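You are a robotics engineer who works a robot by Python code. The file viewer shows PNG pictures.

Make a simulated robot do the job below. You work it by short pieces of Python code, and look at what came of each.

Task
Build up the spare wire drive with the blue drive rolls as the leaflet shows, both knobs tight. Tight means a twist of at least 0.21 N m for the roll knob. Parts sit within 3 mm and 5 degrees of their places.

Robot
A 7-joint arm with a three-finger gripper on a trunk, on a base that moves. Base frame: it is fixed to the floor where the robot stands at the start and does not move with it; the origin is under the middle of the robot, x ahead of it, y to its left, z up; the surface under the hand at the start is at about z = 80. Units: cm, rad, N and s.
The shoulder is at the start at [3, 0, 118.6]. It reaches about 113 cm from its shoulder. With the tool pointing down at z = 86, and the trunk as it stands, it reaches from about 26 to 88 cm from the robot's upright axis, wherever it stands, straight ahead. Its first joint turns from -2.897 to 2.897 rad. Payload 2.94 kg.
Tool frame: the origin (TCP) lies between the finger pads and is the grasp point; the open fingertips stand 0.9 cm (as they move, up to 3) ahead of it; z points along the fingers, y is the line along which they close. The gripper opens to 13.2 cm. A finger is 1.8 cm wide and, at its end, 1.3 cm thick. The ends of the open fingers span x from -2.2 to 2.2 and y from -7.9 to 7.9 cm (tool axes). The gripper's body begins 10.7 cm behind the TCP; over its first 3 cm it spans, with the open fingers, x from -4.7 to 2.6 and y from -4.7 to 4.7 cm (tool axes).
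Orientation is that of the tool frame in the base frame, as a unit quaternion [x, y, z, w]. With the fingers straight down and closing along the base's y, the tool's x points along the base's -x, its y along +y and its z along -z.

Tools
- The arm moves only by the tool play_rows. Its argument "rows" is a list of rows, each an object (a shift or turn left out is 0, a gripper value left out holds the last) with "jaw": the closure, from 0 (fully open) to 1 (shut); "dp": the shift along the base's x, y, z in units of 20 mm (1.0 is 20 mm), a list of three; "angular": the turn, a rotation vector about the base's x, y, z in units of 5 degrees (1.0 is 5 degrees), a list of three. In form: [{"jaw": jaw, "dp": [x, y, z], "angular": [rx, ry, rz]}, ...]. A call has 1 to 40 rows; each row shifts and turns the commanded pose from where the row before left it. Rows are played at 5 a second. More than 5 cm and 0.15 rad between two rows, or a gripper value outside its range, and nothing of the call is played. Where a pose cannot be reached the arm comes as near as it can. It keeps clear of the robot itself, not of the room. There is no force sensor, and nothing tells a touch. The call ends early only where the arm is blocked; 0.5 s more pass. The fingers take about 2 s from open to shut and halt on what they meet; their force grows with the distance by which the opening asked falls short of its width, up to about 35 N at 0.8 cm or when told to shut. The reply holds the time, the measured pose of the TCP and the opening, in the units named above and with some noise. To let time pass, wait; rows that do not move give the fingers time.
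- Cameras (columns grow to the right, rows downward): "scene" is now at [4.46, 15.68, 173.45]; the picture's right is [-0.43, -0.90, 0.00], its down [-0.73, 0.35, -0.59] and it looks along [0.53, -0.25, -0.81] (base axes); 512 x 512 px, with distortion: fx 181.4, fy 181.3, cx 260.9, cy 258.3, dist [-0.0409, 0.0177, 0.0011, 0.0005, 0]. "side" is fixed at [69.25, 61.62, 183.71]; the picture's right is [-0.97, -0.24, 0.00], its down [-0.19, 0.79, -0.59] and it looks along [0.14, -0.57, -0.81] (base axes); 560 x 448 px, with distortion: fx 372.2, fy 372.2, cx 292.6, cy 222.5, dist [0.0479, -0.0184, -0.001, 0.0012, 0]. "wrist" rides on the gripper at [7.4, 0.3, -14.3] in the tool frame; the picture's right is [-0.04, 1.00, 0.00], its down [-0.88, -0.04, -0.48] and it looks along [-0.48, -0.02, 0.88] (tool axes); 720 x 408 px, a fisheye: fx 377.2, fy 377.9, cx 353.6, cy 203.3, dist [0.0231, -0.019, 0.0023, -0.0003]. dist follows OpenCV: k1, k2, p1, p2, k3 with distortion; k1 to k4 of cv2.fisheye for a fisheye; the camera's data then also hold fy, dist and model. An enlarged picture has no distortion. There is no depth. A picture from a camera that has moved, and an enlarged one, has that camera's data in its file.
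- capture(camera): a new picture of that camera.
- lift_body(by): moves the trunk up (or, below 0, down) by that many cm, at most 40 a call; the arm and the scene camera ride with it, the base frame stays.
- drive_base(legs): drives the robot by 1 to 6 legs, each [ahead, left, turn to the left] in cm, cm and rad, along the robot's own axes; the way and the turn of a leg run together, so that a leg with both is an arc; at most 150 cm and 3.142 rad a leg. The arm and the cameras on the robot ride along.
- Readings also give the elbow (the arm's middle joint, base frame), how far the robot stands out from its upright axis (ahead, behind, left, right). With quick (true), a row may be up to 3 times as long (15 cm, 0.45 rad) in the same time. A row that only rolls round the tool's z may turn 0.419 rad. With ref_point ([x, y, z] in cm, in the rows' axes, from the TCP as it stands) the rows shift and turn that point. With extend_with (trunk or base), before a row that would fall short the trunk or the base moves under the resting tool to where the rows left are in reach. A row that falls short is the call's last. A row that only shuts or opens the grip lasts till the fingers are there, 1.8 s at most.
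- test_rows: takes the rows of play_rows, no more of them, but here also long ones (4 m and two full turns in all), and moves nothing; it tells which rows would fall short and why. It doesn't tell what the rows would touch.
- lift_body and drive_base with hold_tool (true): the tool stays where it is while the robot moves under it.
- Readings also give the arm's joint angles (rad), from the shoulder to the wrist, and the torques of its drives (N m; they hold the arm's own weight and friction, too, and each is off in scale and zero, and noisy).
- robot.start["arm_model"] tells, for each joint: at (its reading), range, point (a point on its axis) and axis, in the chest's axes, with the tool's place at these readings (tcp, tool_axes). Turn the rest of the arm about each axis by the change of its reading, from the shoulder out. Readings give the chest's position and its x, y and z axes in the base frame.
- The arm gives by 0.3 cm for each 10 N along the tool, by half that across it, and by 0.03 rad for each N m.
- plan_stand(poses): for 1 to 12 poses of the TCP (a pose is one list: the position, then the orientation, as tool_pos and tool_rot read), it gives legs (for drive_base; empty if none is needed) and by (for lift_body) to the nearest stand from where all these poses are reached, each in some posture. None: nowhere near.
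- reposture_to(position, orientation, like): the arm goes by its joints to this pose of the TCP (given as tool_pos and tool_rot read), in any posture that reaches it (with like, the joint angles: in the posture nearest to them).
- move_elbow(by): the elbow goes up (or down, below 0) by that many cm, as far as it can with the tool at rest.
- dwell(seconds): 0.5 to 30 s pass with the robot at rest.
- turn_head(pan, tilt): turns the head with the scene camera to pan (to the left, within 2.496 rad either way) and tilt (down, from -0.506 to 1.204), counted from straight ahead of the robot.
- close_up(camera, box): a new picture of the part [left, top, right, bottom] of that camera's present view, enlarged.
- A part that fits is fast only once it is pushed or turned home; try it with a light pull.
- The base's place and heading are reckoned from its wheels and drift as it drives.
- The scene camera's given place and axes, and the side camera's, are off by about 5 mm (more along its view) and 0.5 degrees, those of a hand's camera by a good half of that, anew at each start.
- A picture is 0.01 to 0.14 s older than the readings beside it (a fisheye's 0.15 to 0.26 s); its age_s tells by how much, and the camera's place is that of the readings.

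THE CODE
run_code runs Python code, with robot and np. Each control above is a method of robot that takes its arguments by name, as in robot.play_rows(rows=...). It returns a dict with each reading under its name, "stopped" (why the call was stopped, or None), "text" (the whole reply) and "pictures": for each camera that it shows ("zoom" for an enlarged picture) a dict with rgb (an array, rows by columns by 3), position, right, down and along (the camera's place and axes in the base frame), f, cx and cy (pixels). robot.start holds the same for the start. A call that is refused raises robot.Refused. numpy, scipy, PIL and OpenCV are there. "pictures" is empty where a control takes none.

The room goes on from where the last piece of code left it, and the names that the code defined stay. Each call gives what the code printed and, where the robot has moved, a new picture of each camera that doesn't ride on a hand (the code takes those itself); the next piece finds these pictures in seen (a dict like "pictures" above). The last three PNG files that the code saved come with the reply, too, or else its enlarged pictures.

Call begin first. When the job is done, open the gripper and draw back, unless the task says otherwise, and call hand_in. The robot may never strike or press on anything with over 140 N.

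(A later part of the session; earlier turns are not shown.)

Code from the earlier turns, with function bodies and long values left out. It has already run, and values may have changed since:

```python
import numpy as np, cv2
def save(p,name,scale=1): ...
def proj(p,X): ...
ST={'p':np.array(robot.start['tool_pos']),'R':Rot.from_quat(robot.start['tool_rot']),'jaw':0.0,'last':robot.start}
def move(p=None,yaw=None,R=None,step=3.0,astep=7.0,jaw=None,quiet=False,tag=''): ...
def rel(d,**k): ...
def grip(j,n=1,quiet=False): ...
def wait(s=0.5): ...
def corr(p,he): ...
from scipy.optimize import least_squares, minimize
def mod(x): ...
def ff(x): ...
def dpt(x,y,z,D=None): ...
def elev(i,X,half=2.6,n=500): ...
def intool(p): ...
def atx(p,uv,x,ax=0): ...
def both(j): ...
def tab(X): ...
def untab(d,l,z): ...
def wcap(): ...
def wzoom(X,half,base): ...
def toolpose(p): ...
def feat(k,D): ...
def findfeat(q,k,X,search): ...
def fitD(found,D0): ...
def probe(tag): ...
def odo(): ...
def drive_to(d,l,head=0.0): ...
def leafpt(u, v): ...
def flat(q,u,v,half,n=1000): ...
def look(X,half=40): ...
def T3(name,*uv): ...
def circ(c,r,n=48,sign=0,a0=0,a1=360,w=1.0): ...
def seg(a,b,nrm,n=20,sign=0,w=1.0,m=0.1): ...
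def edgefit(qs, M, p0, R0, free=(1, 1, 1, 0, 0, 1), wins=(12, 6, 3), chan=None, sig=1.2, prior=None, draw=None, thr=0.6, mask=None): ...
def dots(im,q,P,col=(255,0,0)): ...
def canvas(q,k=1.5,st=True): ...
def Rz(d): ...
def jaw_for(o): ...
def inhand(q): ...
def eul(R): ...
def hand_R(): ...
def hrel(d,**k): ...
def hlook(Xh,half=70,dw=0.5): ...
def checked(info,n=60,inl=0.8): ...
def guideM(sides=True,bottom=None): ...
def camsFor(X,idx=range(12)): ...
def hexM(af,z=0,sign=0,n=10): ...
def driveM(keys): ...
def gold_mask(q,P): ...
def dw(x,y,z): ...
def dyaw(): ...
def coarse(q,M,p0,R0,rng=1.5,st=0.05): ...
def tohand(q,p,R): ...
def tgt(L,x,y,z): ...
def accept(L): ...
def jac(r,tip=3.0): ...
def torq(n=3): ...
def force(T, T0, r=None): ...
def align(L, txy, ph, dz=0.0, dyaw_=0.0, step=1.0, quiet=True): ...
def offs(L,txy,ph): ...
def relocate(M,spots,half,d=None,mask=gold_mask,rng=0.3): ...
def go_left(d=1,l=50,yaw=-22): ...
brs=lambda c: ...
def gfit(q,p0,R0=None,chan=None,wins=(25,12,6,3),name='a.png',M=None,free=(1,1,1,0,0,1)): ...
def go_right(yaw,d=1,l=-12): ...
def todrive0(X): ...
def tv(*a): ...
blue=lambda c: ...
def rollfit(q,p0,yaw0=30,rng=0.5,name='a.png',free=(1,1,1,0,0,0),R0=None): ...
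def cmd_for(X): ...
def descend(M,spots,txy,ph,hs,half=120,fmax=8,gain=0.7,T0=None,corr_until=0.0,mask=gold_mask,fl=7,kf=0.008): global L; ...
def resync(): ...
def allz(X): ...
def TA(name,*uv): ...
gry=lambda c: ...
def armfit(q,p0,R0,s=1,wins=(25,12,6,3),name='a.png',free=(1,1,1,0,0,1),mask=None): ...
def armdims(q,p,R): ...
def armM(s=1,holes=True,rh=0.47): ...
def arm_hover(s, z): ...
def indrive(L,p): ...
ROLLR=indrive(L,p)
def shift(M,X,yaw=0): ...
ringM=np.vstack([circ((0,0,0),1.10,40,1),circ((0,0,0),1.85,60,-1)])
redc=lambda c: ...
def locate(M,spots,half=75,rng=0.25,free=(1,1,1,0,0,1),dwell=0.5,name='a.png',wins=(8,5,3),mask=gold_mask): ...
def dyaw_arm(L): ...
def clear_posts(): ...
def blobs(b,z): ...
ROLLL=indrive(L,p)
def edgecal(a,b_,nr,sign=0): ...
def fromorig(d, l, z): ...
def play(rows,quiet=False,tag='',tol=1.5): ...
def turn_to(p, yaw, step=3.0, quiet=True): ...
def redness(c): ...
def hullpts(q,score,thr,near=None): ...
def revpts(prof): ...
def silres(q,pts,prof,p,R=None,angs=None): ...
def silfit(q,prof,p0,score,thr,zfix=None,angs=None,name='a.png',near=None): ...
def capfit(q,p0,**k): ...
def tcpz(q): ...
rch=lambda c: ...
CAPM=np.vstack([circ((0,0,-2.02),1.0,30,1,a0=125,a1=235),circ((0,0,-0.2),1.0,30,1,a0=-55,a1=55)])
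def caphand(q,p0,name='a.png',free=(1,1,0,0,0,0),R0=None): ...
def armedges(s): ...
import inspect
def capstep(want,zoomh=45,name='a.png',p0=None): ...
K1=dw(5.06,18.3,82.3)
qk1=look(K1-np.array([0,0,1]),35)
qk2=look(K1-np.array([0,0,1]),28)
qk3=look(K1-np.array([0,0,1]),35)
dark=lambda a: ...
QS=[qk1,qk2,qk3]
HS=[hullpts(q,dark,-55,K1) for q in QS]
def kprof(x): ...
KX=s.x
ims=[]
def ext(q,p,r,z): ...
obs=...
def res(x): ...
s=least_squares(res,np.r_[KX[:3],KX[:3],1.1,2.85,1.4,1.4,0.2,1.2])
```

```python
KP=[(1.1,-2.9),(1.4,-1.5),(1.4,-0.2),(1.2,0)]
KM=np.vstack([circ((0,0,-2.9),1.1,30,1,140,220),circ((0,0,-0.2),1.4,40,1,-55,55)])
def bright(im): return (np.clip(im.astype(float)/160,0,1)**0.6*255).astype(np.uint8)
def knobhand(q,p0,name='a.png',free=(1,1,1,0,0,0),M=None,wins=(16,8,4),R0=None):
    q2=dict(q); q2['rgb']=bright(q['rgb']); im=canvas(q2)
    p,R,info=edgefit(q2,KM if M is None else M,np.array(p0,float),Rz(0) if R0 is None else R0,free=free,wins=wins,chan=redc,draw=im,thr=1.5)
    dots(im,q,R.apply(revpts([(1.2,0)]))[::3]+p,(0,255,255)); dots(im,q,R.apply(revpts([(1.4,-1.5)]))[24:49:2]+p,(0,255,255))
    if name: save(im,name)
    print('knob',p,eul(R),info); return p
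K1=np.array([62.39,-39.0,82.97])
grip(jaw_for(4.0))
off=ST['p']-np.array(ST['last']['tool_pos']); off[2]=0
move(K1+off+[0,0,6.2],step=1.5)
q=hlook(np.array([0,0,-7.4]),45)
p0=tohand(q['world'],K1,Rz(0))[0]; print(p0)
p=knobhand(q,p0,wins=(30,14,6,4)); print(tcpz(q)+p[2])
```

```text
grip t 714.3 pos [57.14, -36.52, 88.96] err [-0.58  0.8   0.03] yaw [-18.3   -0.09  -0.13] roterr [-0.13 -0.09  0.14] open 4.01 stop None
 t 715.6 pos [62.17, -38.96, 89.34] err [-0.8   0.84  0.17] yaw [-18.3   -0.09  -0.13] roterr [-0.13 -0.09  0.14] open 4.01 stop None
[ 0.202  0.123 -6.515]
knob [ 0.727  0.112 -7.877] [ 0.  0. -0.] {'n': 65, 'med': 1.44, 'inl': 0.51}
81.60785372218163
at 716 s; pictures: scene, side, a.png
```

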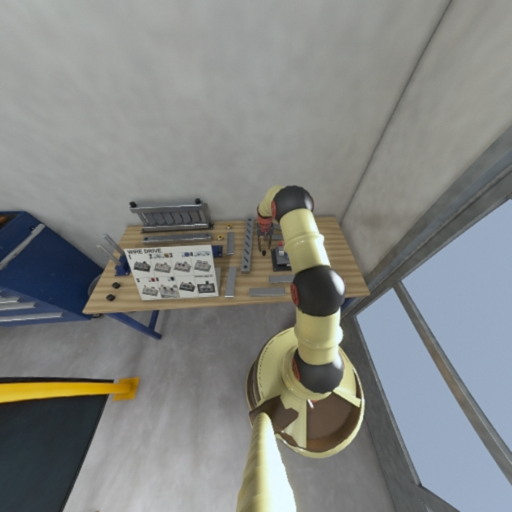

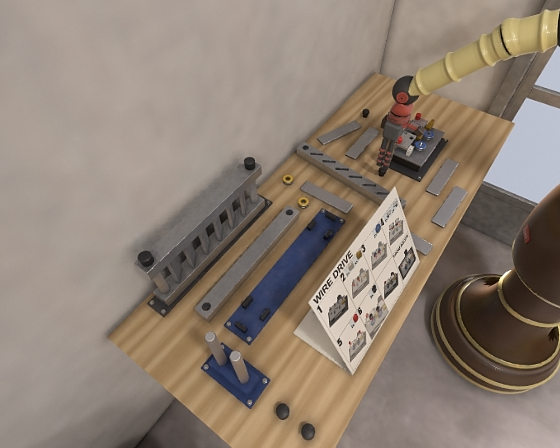

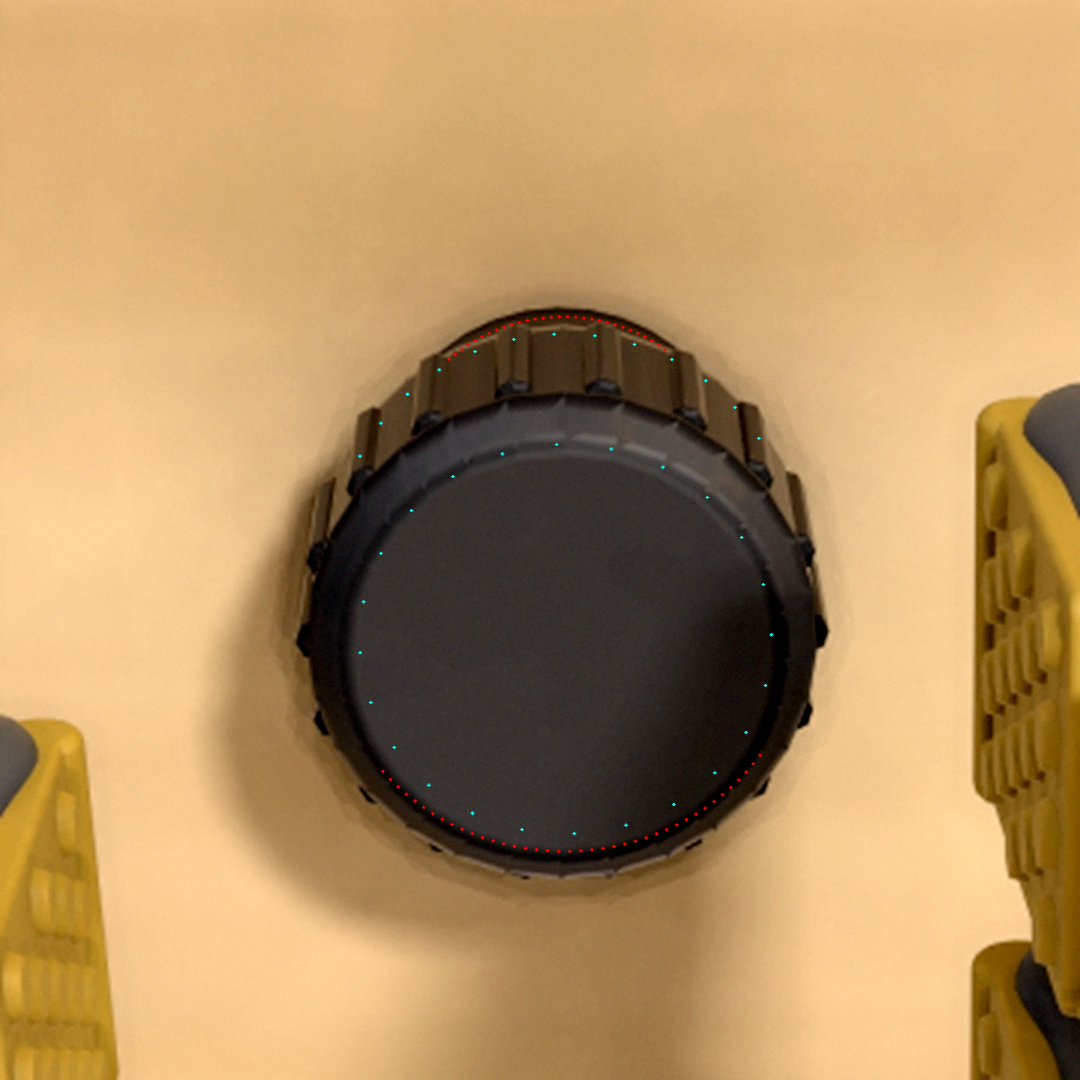

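```python
KM=np.vstack([circ((0,0,-2.9),1.1,30,-1,145,215),circ((0,0,-0.2),1.4,40,-1,-55,55)])
KMF=np.vstack([KM,circ((0,0,-0.2),1.4,16,-1,55,88),circ((0,0,-0.2),1.4,16,-1,-88,-55)])
p=knobhand(q,p0,wins=(20,10,6,4),M=KMF); print(tcpz(q)+p[2])
p=knobhand(q,p,name='b.png'); print(tcpz(q)+p[2])
```

```text
knob [ 0.273  0.111 -6.503] [ 0.  0. -0.] {'n': 94, 'med': 0.37, 'inl': 0.9}
82.98196081458629
knob [ 0.278  0.111 -6.517] [ 0.  0. -0.] {'n': 67, 'med': 0.25, 'inl': 0.97}
82.96710624192295
at 716 s; pictures: a.png, b.png
```

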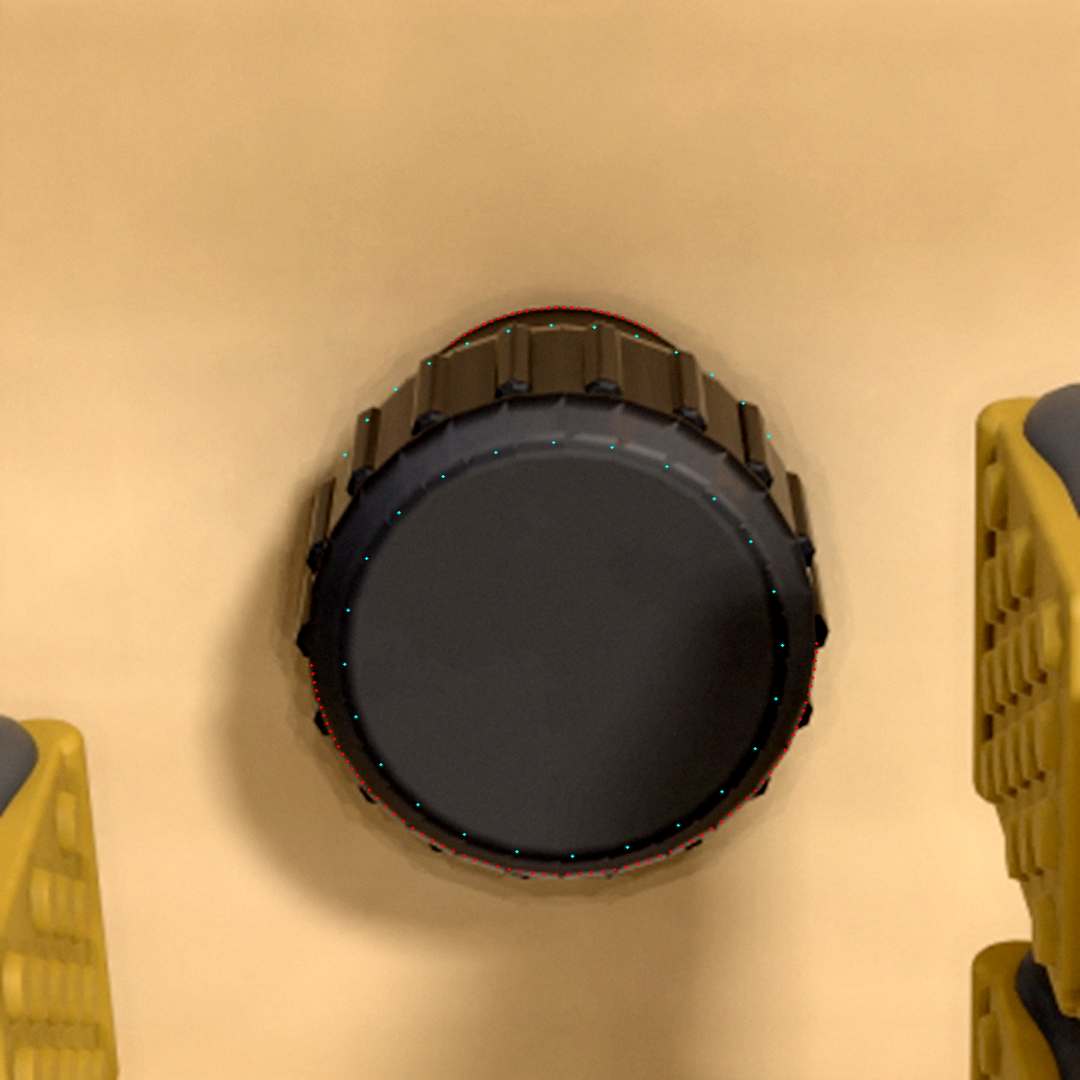

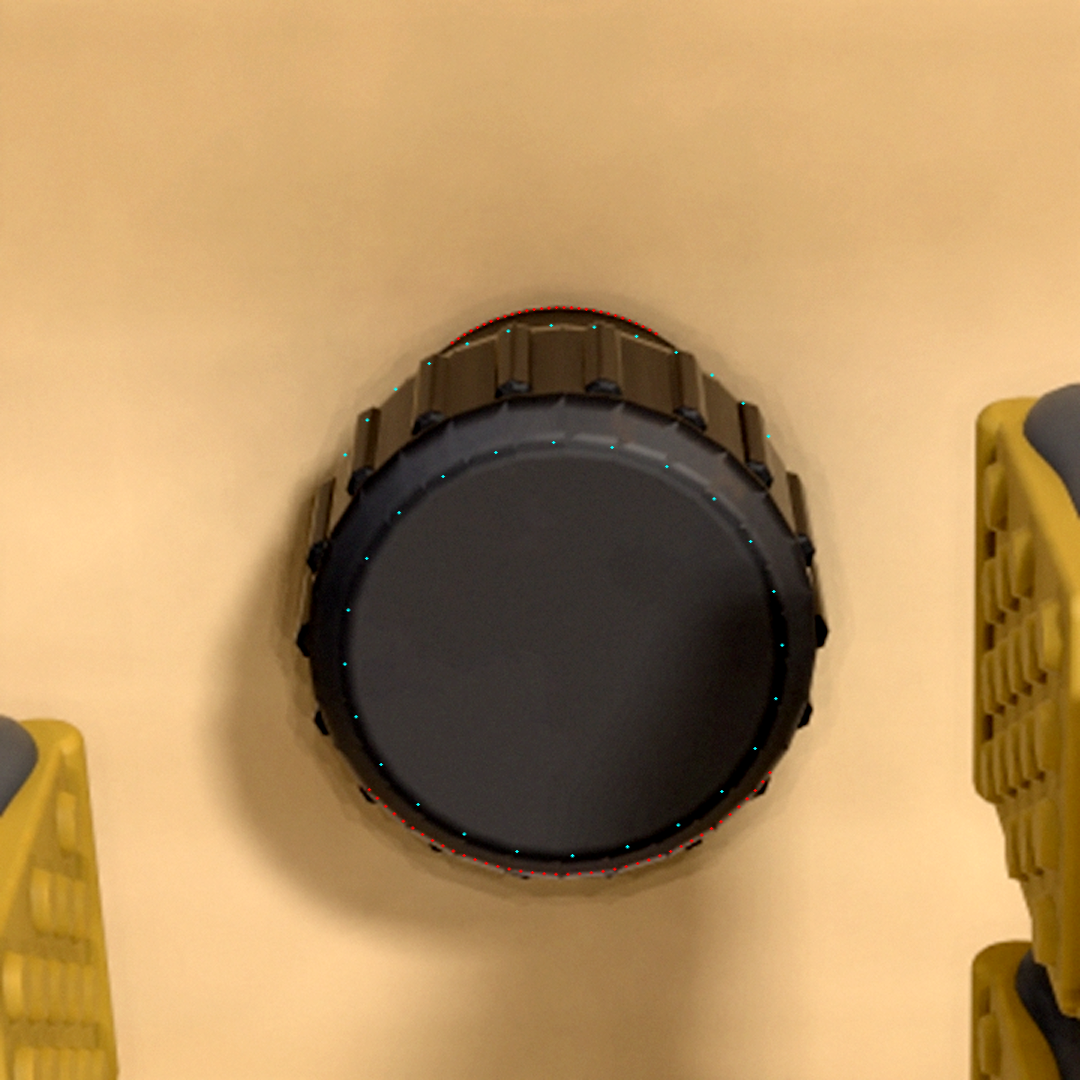

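```python
def knobstep(p,ztop,name='a.png',xy=(0.0,0.02),M=None):
    d=hand_R().apply([p[0]-xy[0],p[1]-xy[1],0]); d[2]=p[2]-ztop
    rel(d,step=0.7,quiet=True)
    p0=np.array([xy[0],xy[1],ztop]); q=hlook(p0+np.array([0,0,-1.2]),55)
    return knobhand(q,p0,name=name,wins=(24,12,6,4),M=KMF if M is None else M),q
p,q=knobstep(p,-3.4)
p,q=knobstep(p,-1.72,'b.png')
```

```text
knob [-0.073  0.057 -3.309] [ 0.  0. -0.] {'n': 94, 'med': 0.28, 'inl': 0.97}
knob [-0.034 -0.025 -1.791] [ 0.  0. -0.] {'n': 98, 'med': 0.31, 'inl': 0.92}
at 719 s; pictures: scene, side, a.png, b.png
```

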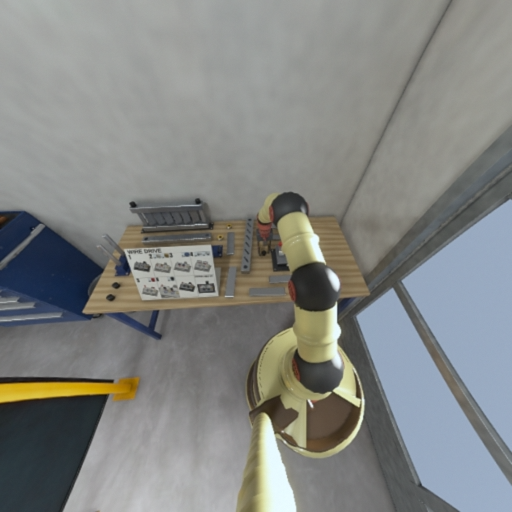

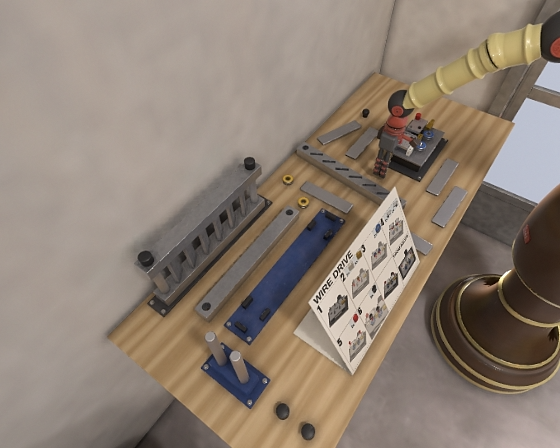

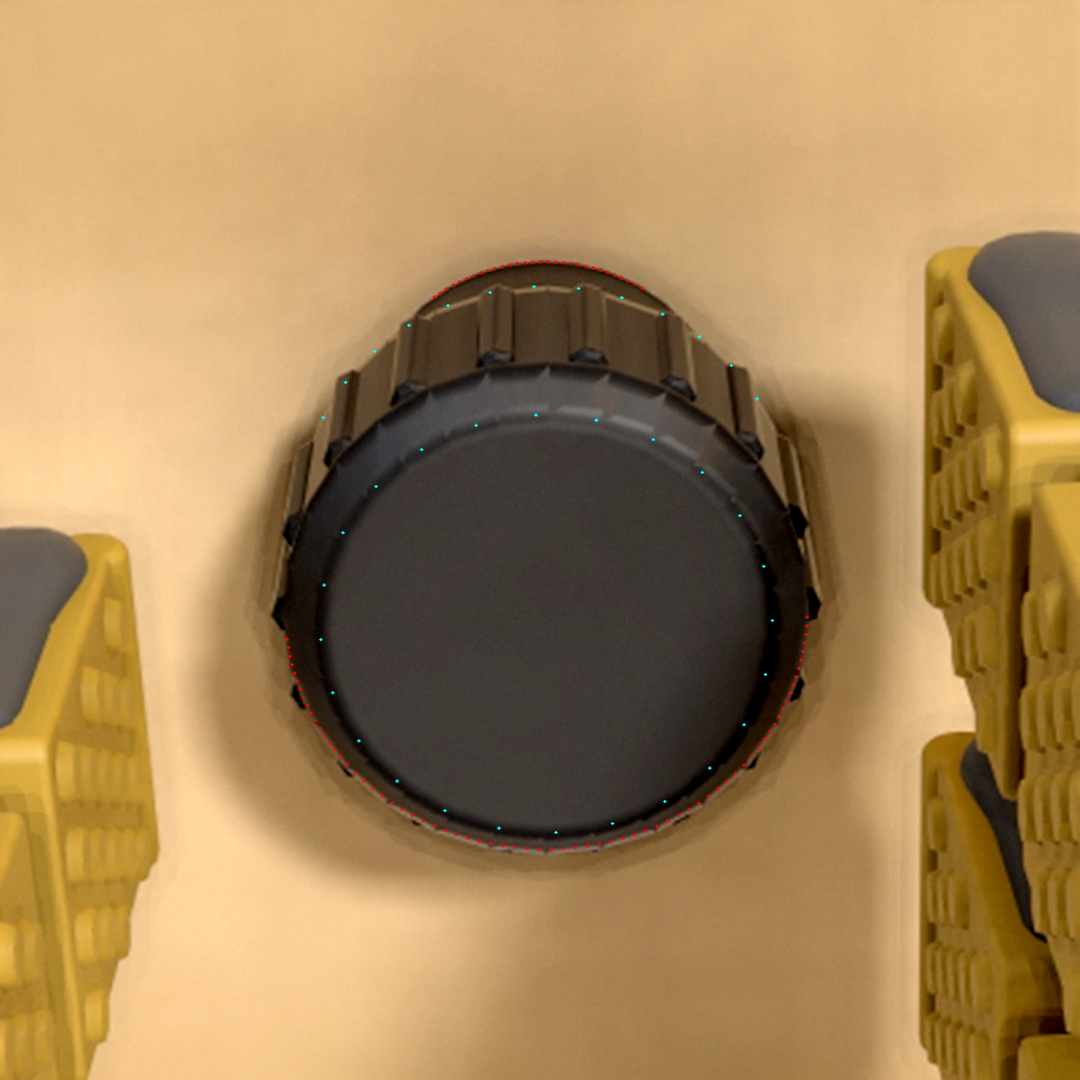

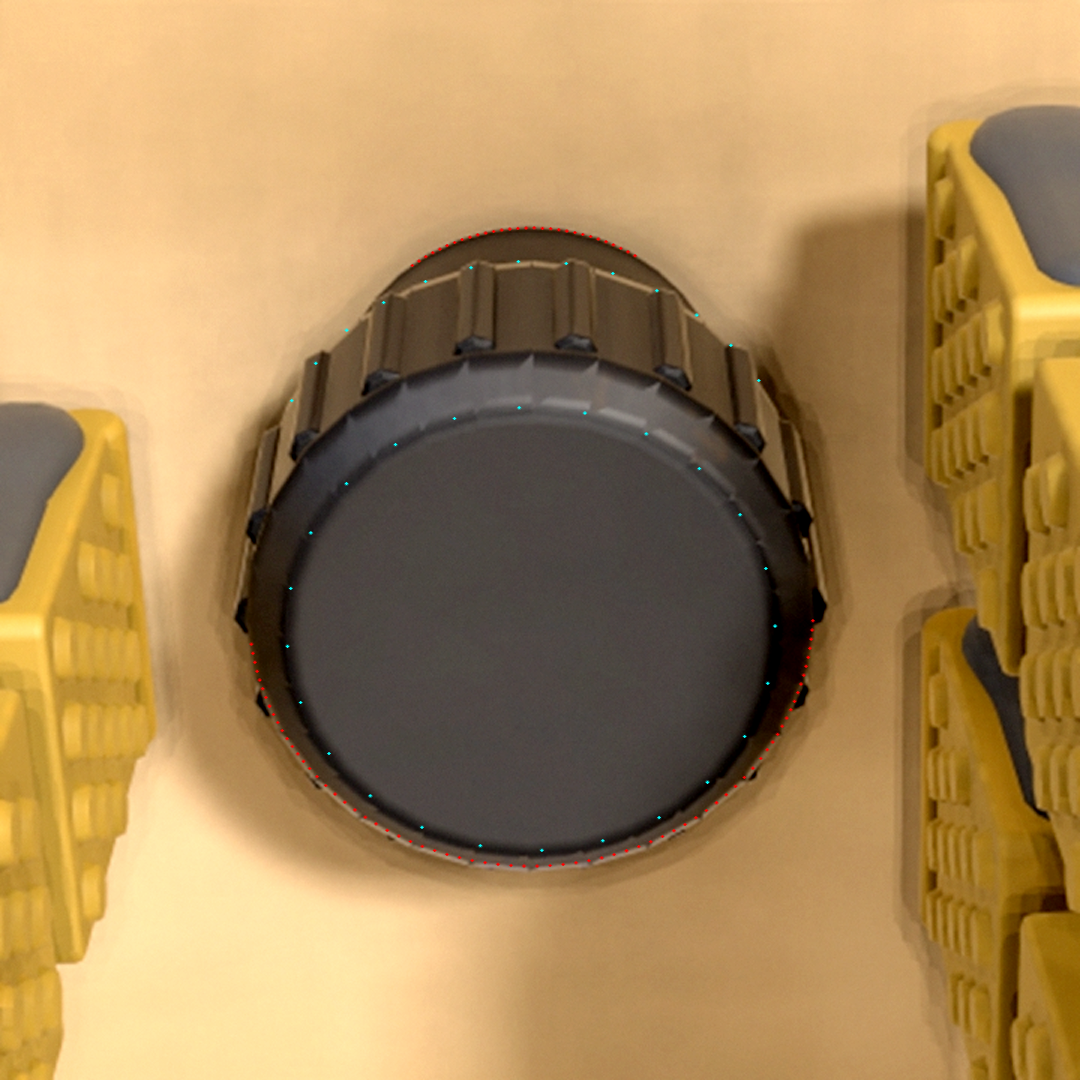

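```python
rel([0,0,-0.06],quiet=True)
grip(jaw_for(1.9)); wait(0.5)
q=hlook(p+np.array([0,0,-1.2]),55,0); pk0=knobhand(q,p,name='a.png')
rel([0,0,4],step=1.0)
q=hlook(p+np.array([0,0,-1.2]),55); pk=knobhand(q,pk0,name='b.png')
```

```text
grip t 721.1 pos [62.5, -38.94, 84.73] err [-0.7   0.81  0.33] yaw [-18.3    0.02  -0.11] roterr [-0.11  0.02  0.14] open 2.71 stop None
knob [ 0.121  0.002 -1.976] [ 0.  0. -0.] {'n': 68, 'med': 0.34, 'inl': 0.75}
 t 722.8 pos [62.6, -38.87, 88.62] err [-0.6   0.88  0.22] yaw [-18.3    0.02  -0.11] roterr [-0.11  0.02  0.14] open 2.71 stop None
knob [ 0.02   0.011 -1.673] [ 0.  0. -0.] {'n': 69, 'med': 0.27, 'inl': 0.94}
at 723 s; pictures: scene, side, a.png, b.png
```

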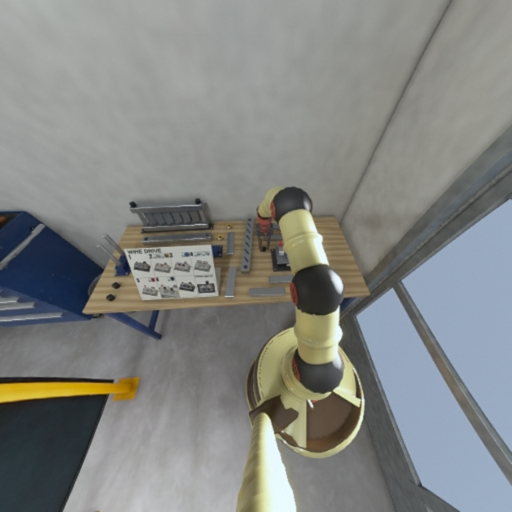

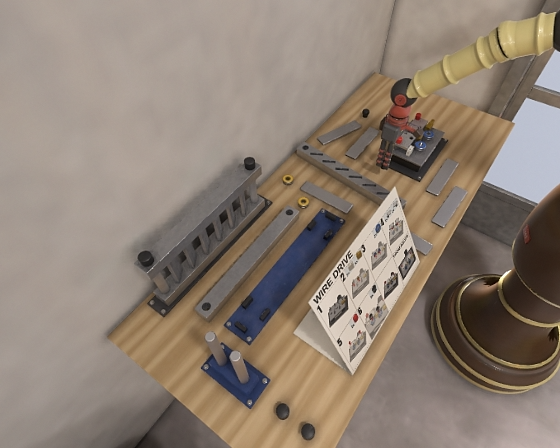

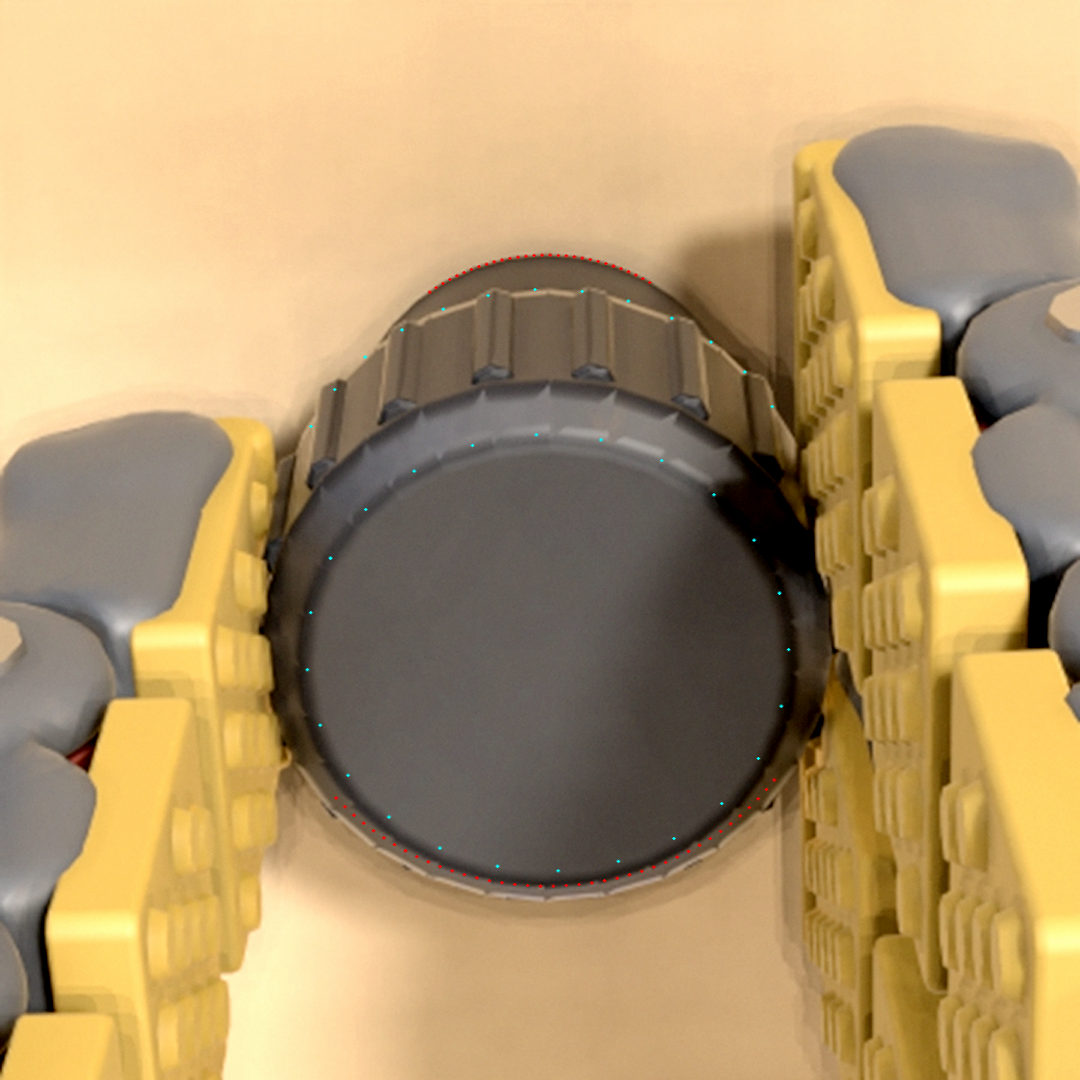

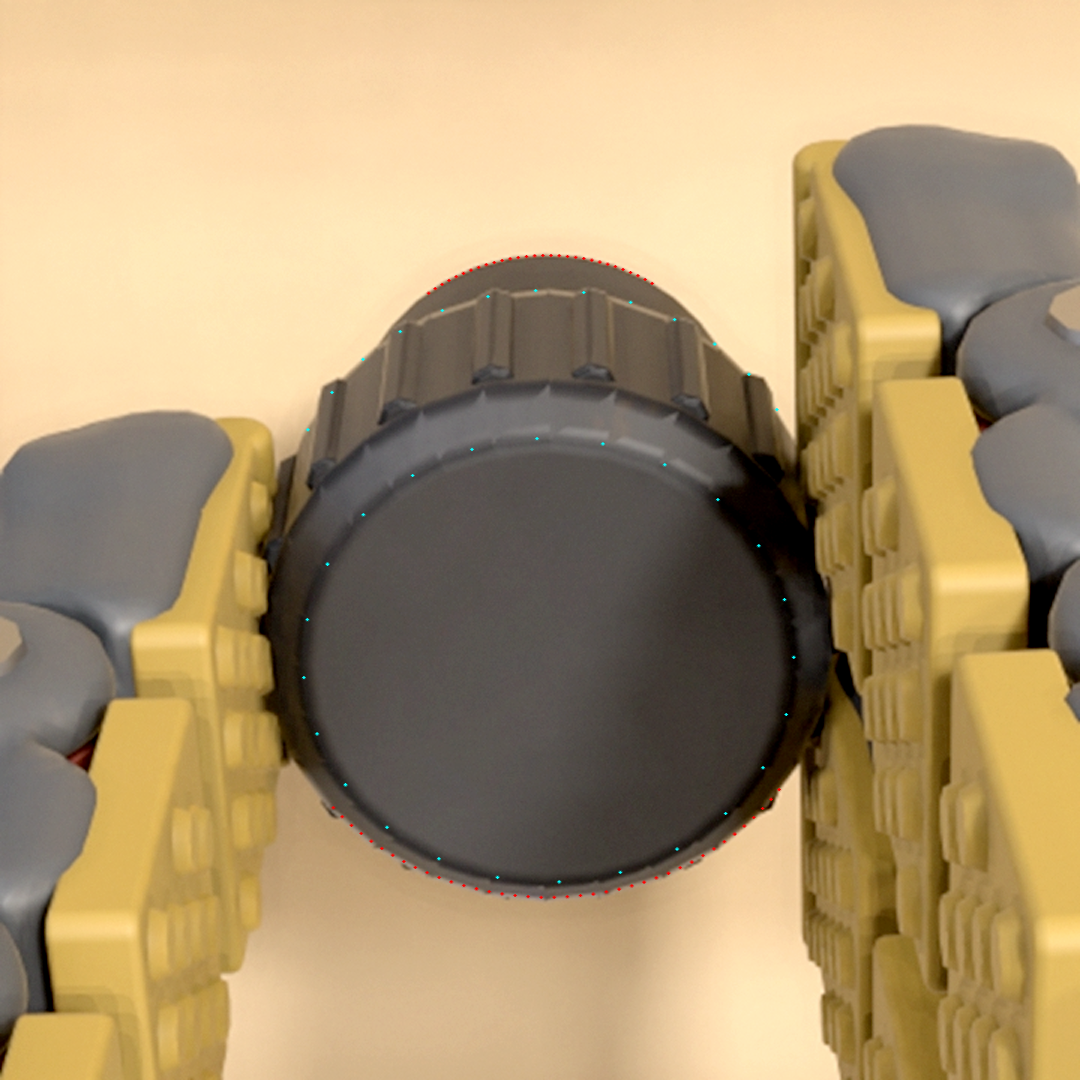

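```python
pk=np.array([0.03,0.01,-1.70]); KB=pk+np.array([0,0,-2.9])
rel([0,0,11],quiet=True)
turn_to(dw(-2.04,3.6,99.5),dyaw()+90,quiet=False)
print(np.round(driveM(['shL']).mean(0)[:3],3),np.round(driveM(['shR']).mean(0)[:3],3))
wait(0.5); b=wcap(); im=canvas(b); dots(im,b,np.array([dw(*ROLLR),dw(*ROLLL)]),(0,255,255)); save(im,'b.png')
MK0=np.vstack([driveM(['pLi','pRi','shL','shR']),shift(ringM,np.array(ROLLR)),shift(ringM,np.array(ROLLL))])
L=locate(MK0,[(0.5,0,88.5)],half=110,rng=0.8,mask=None); TK=(-2.04,3.6,89.05)
print(L['info'],offs(L,TK,KB),eul(L['Rh']))
```

```text
t 728.2 pos [50.25, -49.83, 99.71] err [-0.83  0.78  0.28] yaw [71.77 -0.28  0.2 ] roterr [ 0.2  -0.28  0.21] open 2.71 stop None
[-2.04  3.6   3.35] [-2.04 -3.6   3.35]
{'n': 258, 'med': 0.38, 'inl': 0.91} (array([-0.345, -1.194]), 6.054) [-90.47   0.34   0.08]
at 729 s; pictures: scene, side, b.png, a.png
```

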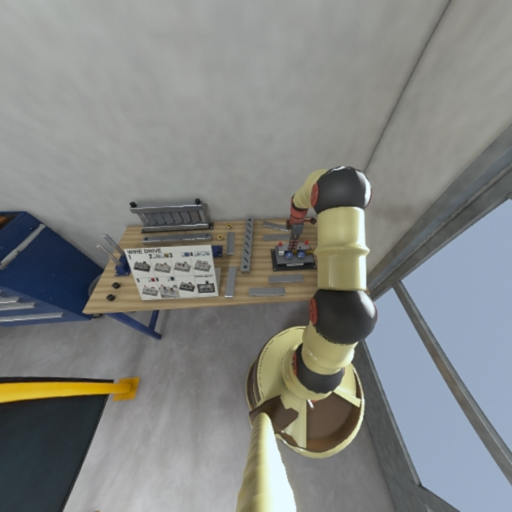

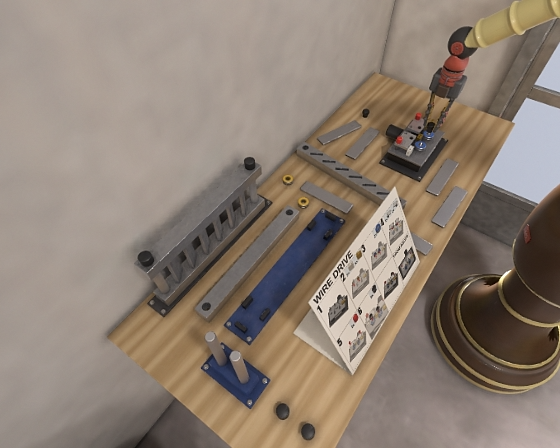

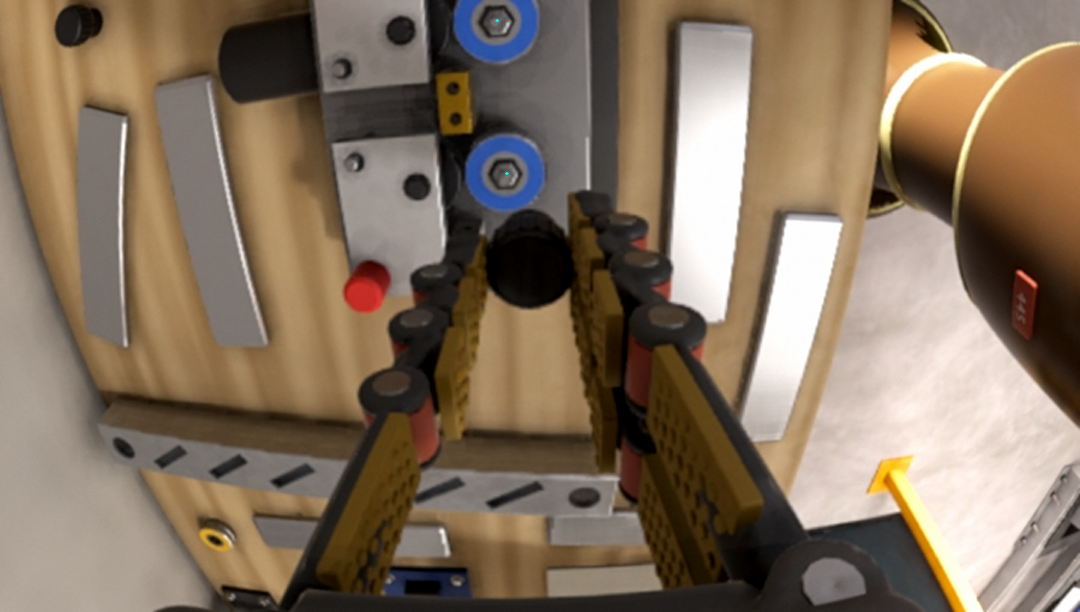

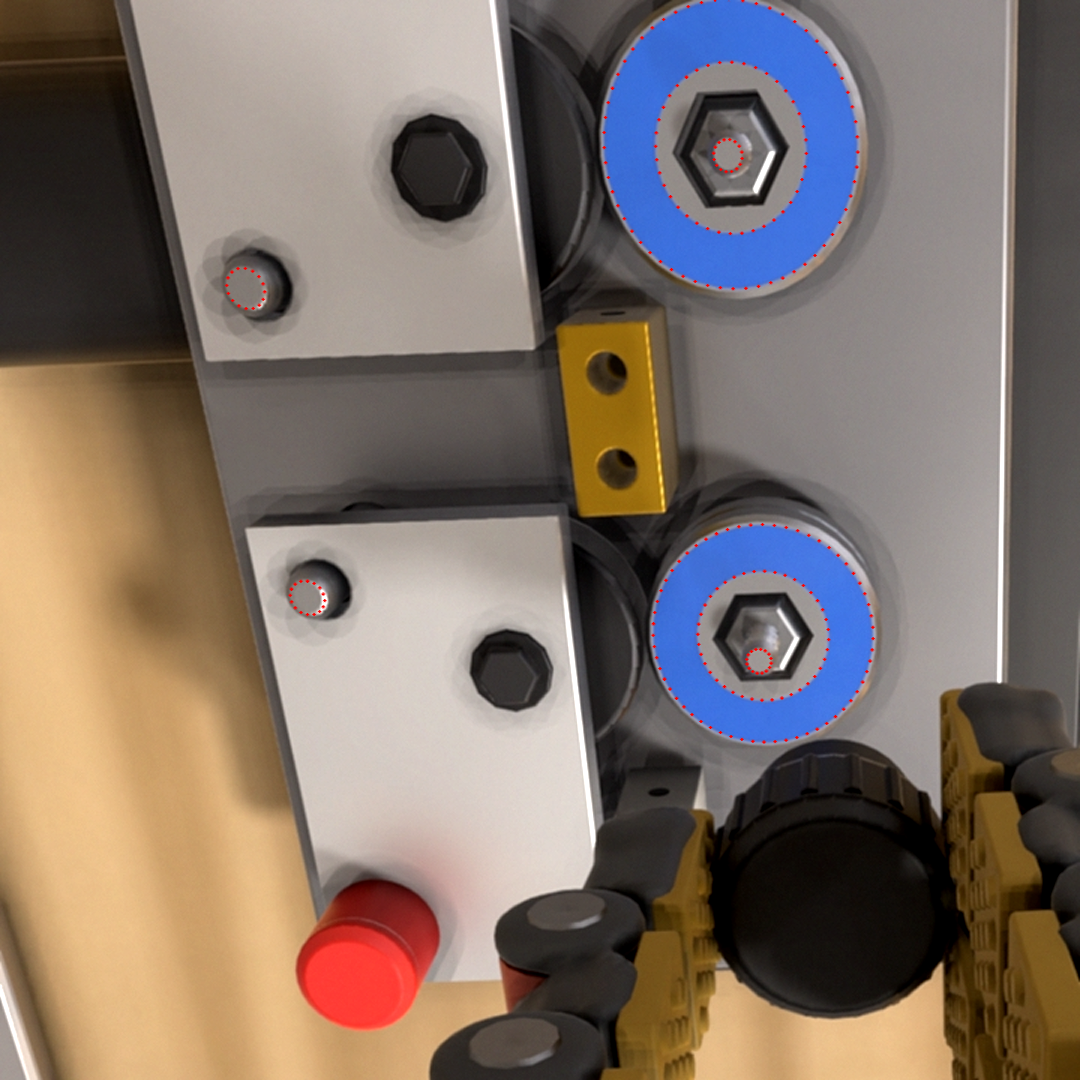

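```python
accept(L); align(L,TK,KB,dz=-2.0)
def spin(deg,dz=0.0,per=10.0):
    n=max(1,int(np.ceil(abs(deg)/per)))
    return play([{'dp':[0,0,dz/n/2],'angular':[0,0,deg/n/5]}]*n,True)
def t7(n=4):
    v=[]
    for i in range(n):
        r=robot.dwell(seconds=0.5); ST['last']=r; v.append(r['joint torques'][6])
    return np.array(v)
for d in (-10,-10,-3,-3,10,10,3,3):
    r=spin(d); print(d,r['joint angles'][6],r['joint torques'][6],t7())
L=locate(MK0,[(0.5,0,88.5)],half=110,rng=0.4,mask=None); print(L['info'],offs(L,TK,KB),eul(L['Rh'])); accept(L)
b=L['b']; q=wzoom(dw(2.0,3.6,89.3),20,b)
for k in ('position','right','down','along'): q[k]=b[k]
q['rgb']=bright(q['rgb']); im=canvas(q)
for z,c in ((89.0,(255,0,0)),(89.4,(0,255,0)),(89.8,(0,255,255))): dots(im,q,np.array([dw(2.0,3.6,z)]),c)
dots(im,q,revpts([(0.65,0)])+dw(2.0,3.6,89.0),(255,0,0)); dots(im,q,revpts([(0.45,0)])+dw(2.0,3.6,89.4),(0,255,0))
save(im,'b.png')
```

```text
off [-0.345 -1.194] height 6.054 yaw [-90.47   0.34   0.08] {'n': 258, 'med': 0.38, 'inl': 0.91}
-10 -1.518 0.22 [0.22 0.23 0.26 0.23]
-10 -1.346 0.23 [0.27 0.21 0.23 0.25]
-3 -1.295 0.24 [0.2  0.23 0.23 0.23]
-3 -1.229 0.23 [0.25 0.24 0.25 0.26]
10 -1.403 0.24 [0.28 0.21 0.23 0.22]
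10 -1.58 0.25 [0.31 0.28 0.24 0.24]
3 -1.628 0.28 [0.28 0.21 0.24 0.22]
3 -1.684 0.28 [0.27 0.23 0.26 0.23]
{'n': 246, 'med': 0.45, 'inl': 0.87} (array([-0.058,  0.151]), 3.995) [-90.39   0.21  -0.07]
at 753 s; pictures: scene, side, a.png, b.png
```

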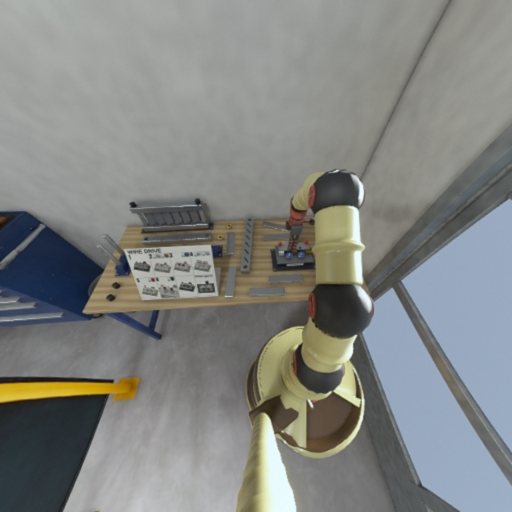

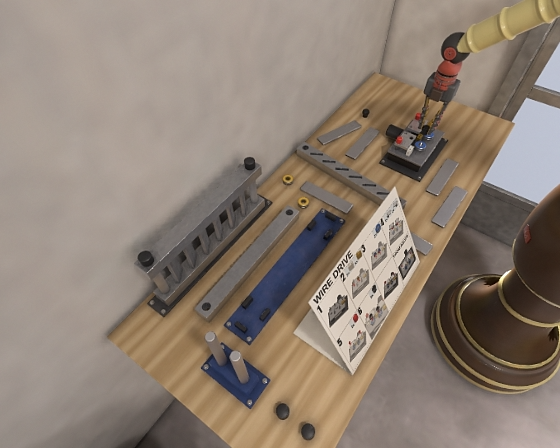

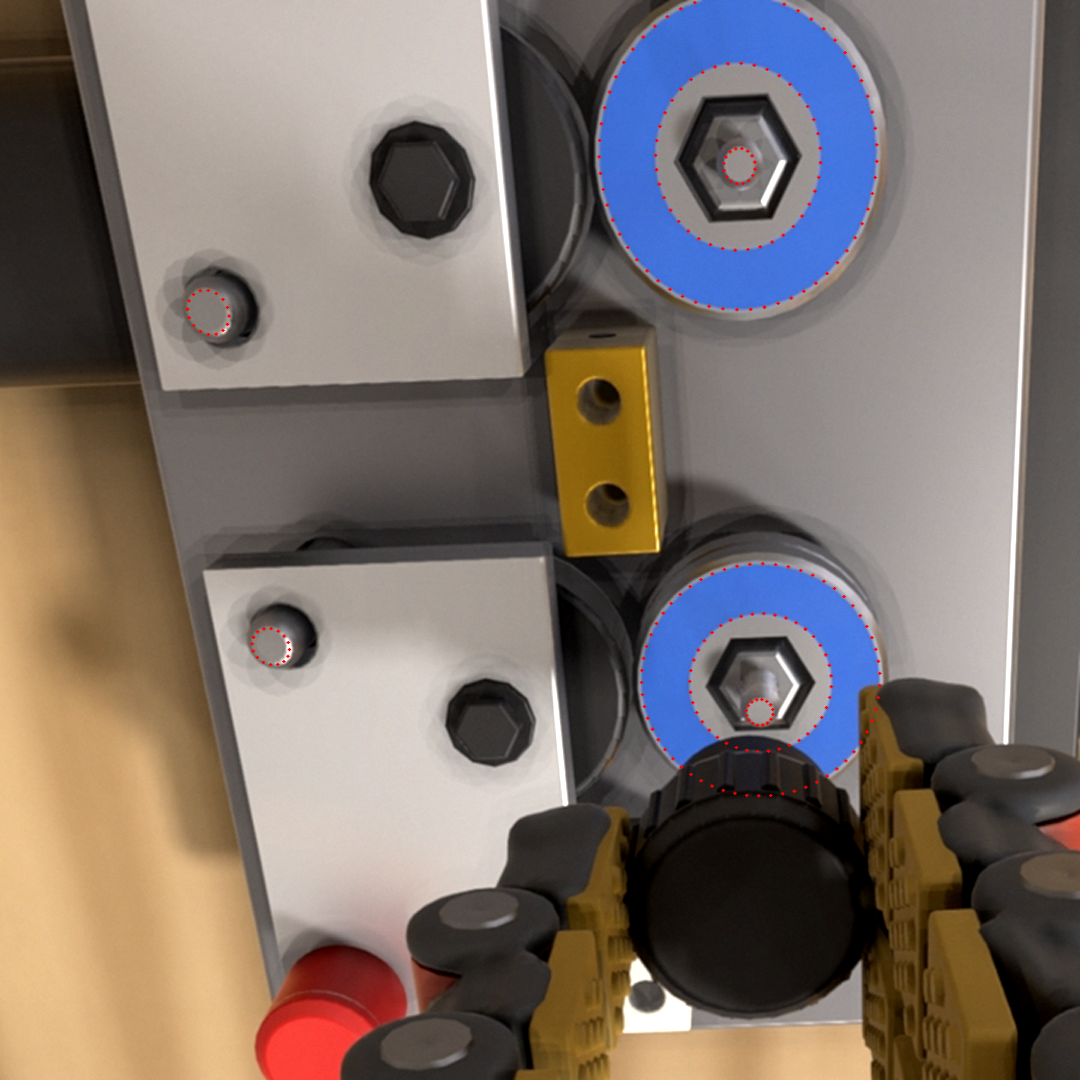

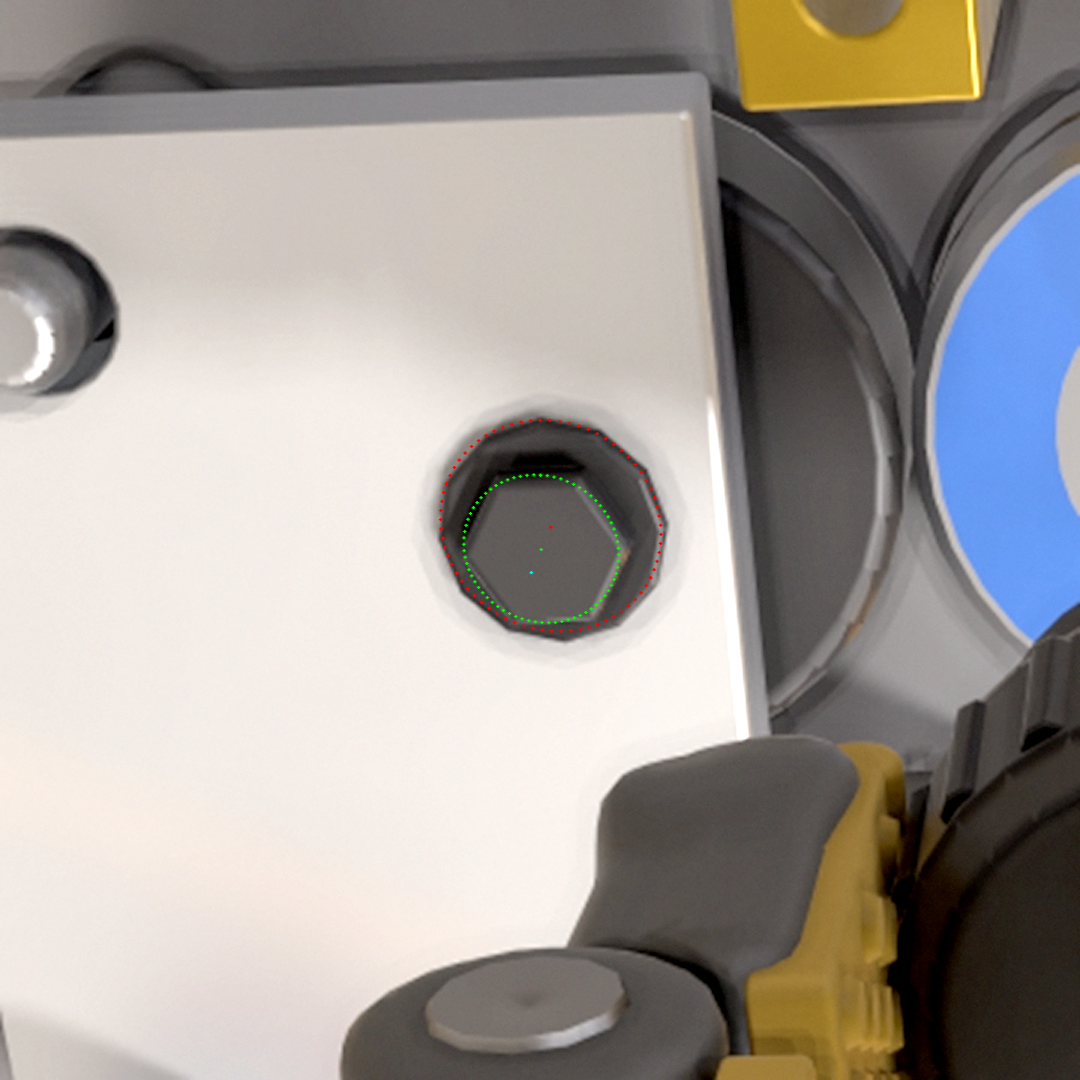

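```python
rl=shift(ringM,np.array(ROLLL)); rl=rl[(rl[:,1]<2.6)]
MK=np.vstack([driveM(['pLi','pRi','shR']),shift(ringM,np.array(ROLLR)),rl]); SP=[(0.5,0,88.5)]
align(L,TK,KB,dz=-2.5)
L=locate(MK,SP,half=125,rng=0.4,mask=None); print(L['info'],offs(L,TK,KB),eul(L['Rh'])); accept(L)
q=hlook(pk+np.array([0,0,-1.2]),55,0); pk2=knobhand(q,pk,name='c.png',free=(1,1,0,0,0,0),wins=(8,5,3)); assert np.linalg.norm(pk2-pk)<0.06
T0=descend(MK,SP,TK,KB,[0.8,0.35,0.05,-0.15,-0.3,-0.45],half=125,fmax=4,gain=0.7,corr_until=0.25,mask=None)
```

```text
off [-0.058  0.151] height 3.995 yaw [-90.39   0.21  -0.07] {'n': 246, 'med': 0.45, 'inl': 0.87}
{'n': 167, 'med': 0.4, 'inl': 0.92} (array([-0.055,  0.128]), 1.382) [-90.45   0.19   0.29]
knob [ 0.035  0.004 -1.7  ] [ 0.  0. -0.] {'n': 67, 'med': 0.71, 'inl': 0.9}
want 0.8 got (array([-0.027, -0.009]), 0.844) rot [-90.43   0.17   0.38] F [0. 0. 0.] 0.92 open 2.71
want 0.35 got (array([ 0.026, -0.057]), 0.485) rot [-90.46   0.15   0.31] F [-0.1 -0.1  0.1] 0.92 open 2.71
want 0.05 got (array([-0.018,  0.063]), 0.011) rot [-90.44   0.23   0.36] F [ 0.  -0.   0.2] 0.9 open 2.71
want -0.15 got (array([-0.035,  0.038]), -0.191) rot [-90.44   0.12   0.2 ] F [-0.   0.1  0.1] 0.9 open 2.71
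want -0.3 got (array([-0.035,  0.04 ]), -0.192) rot [-90.43   0.12   0.21] F [-0.1 -0.   0. ] 0.9 open 2.71
want -0.45 got (array([-0.018,  0.047]), -0.426) rot [-90.35   0.14   0.26] F [0.2 0.3 0. ] 0.91 open 2.71
at 764 s; pictures: scene, side, c.png, a.png
```

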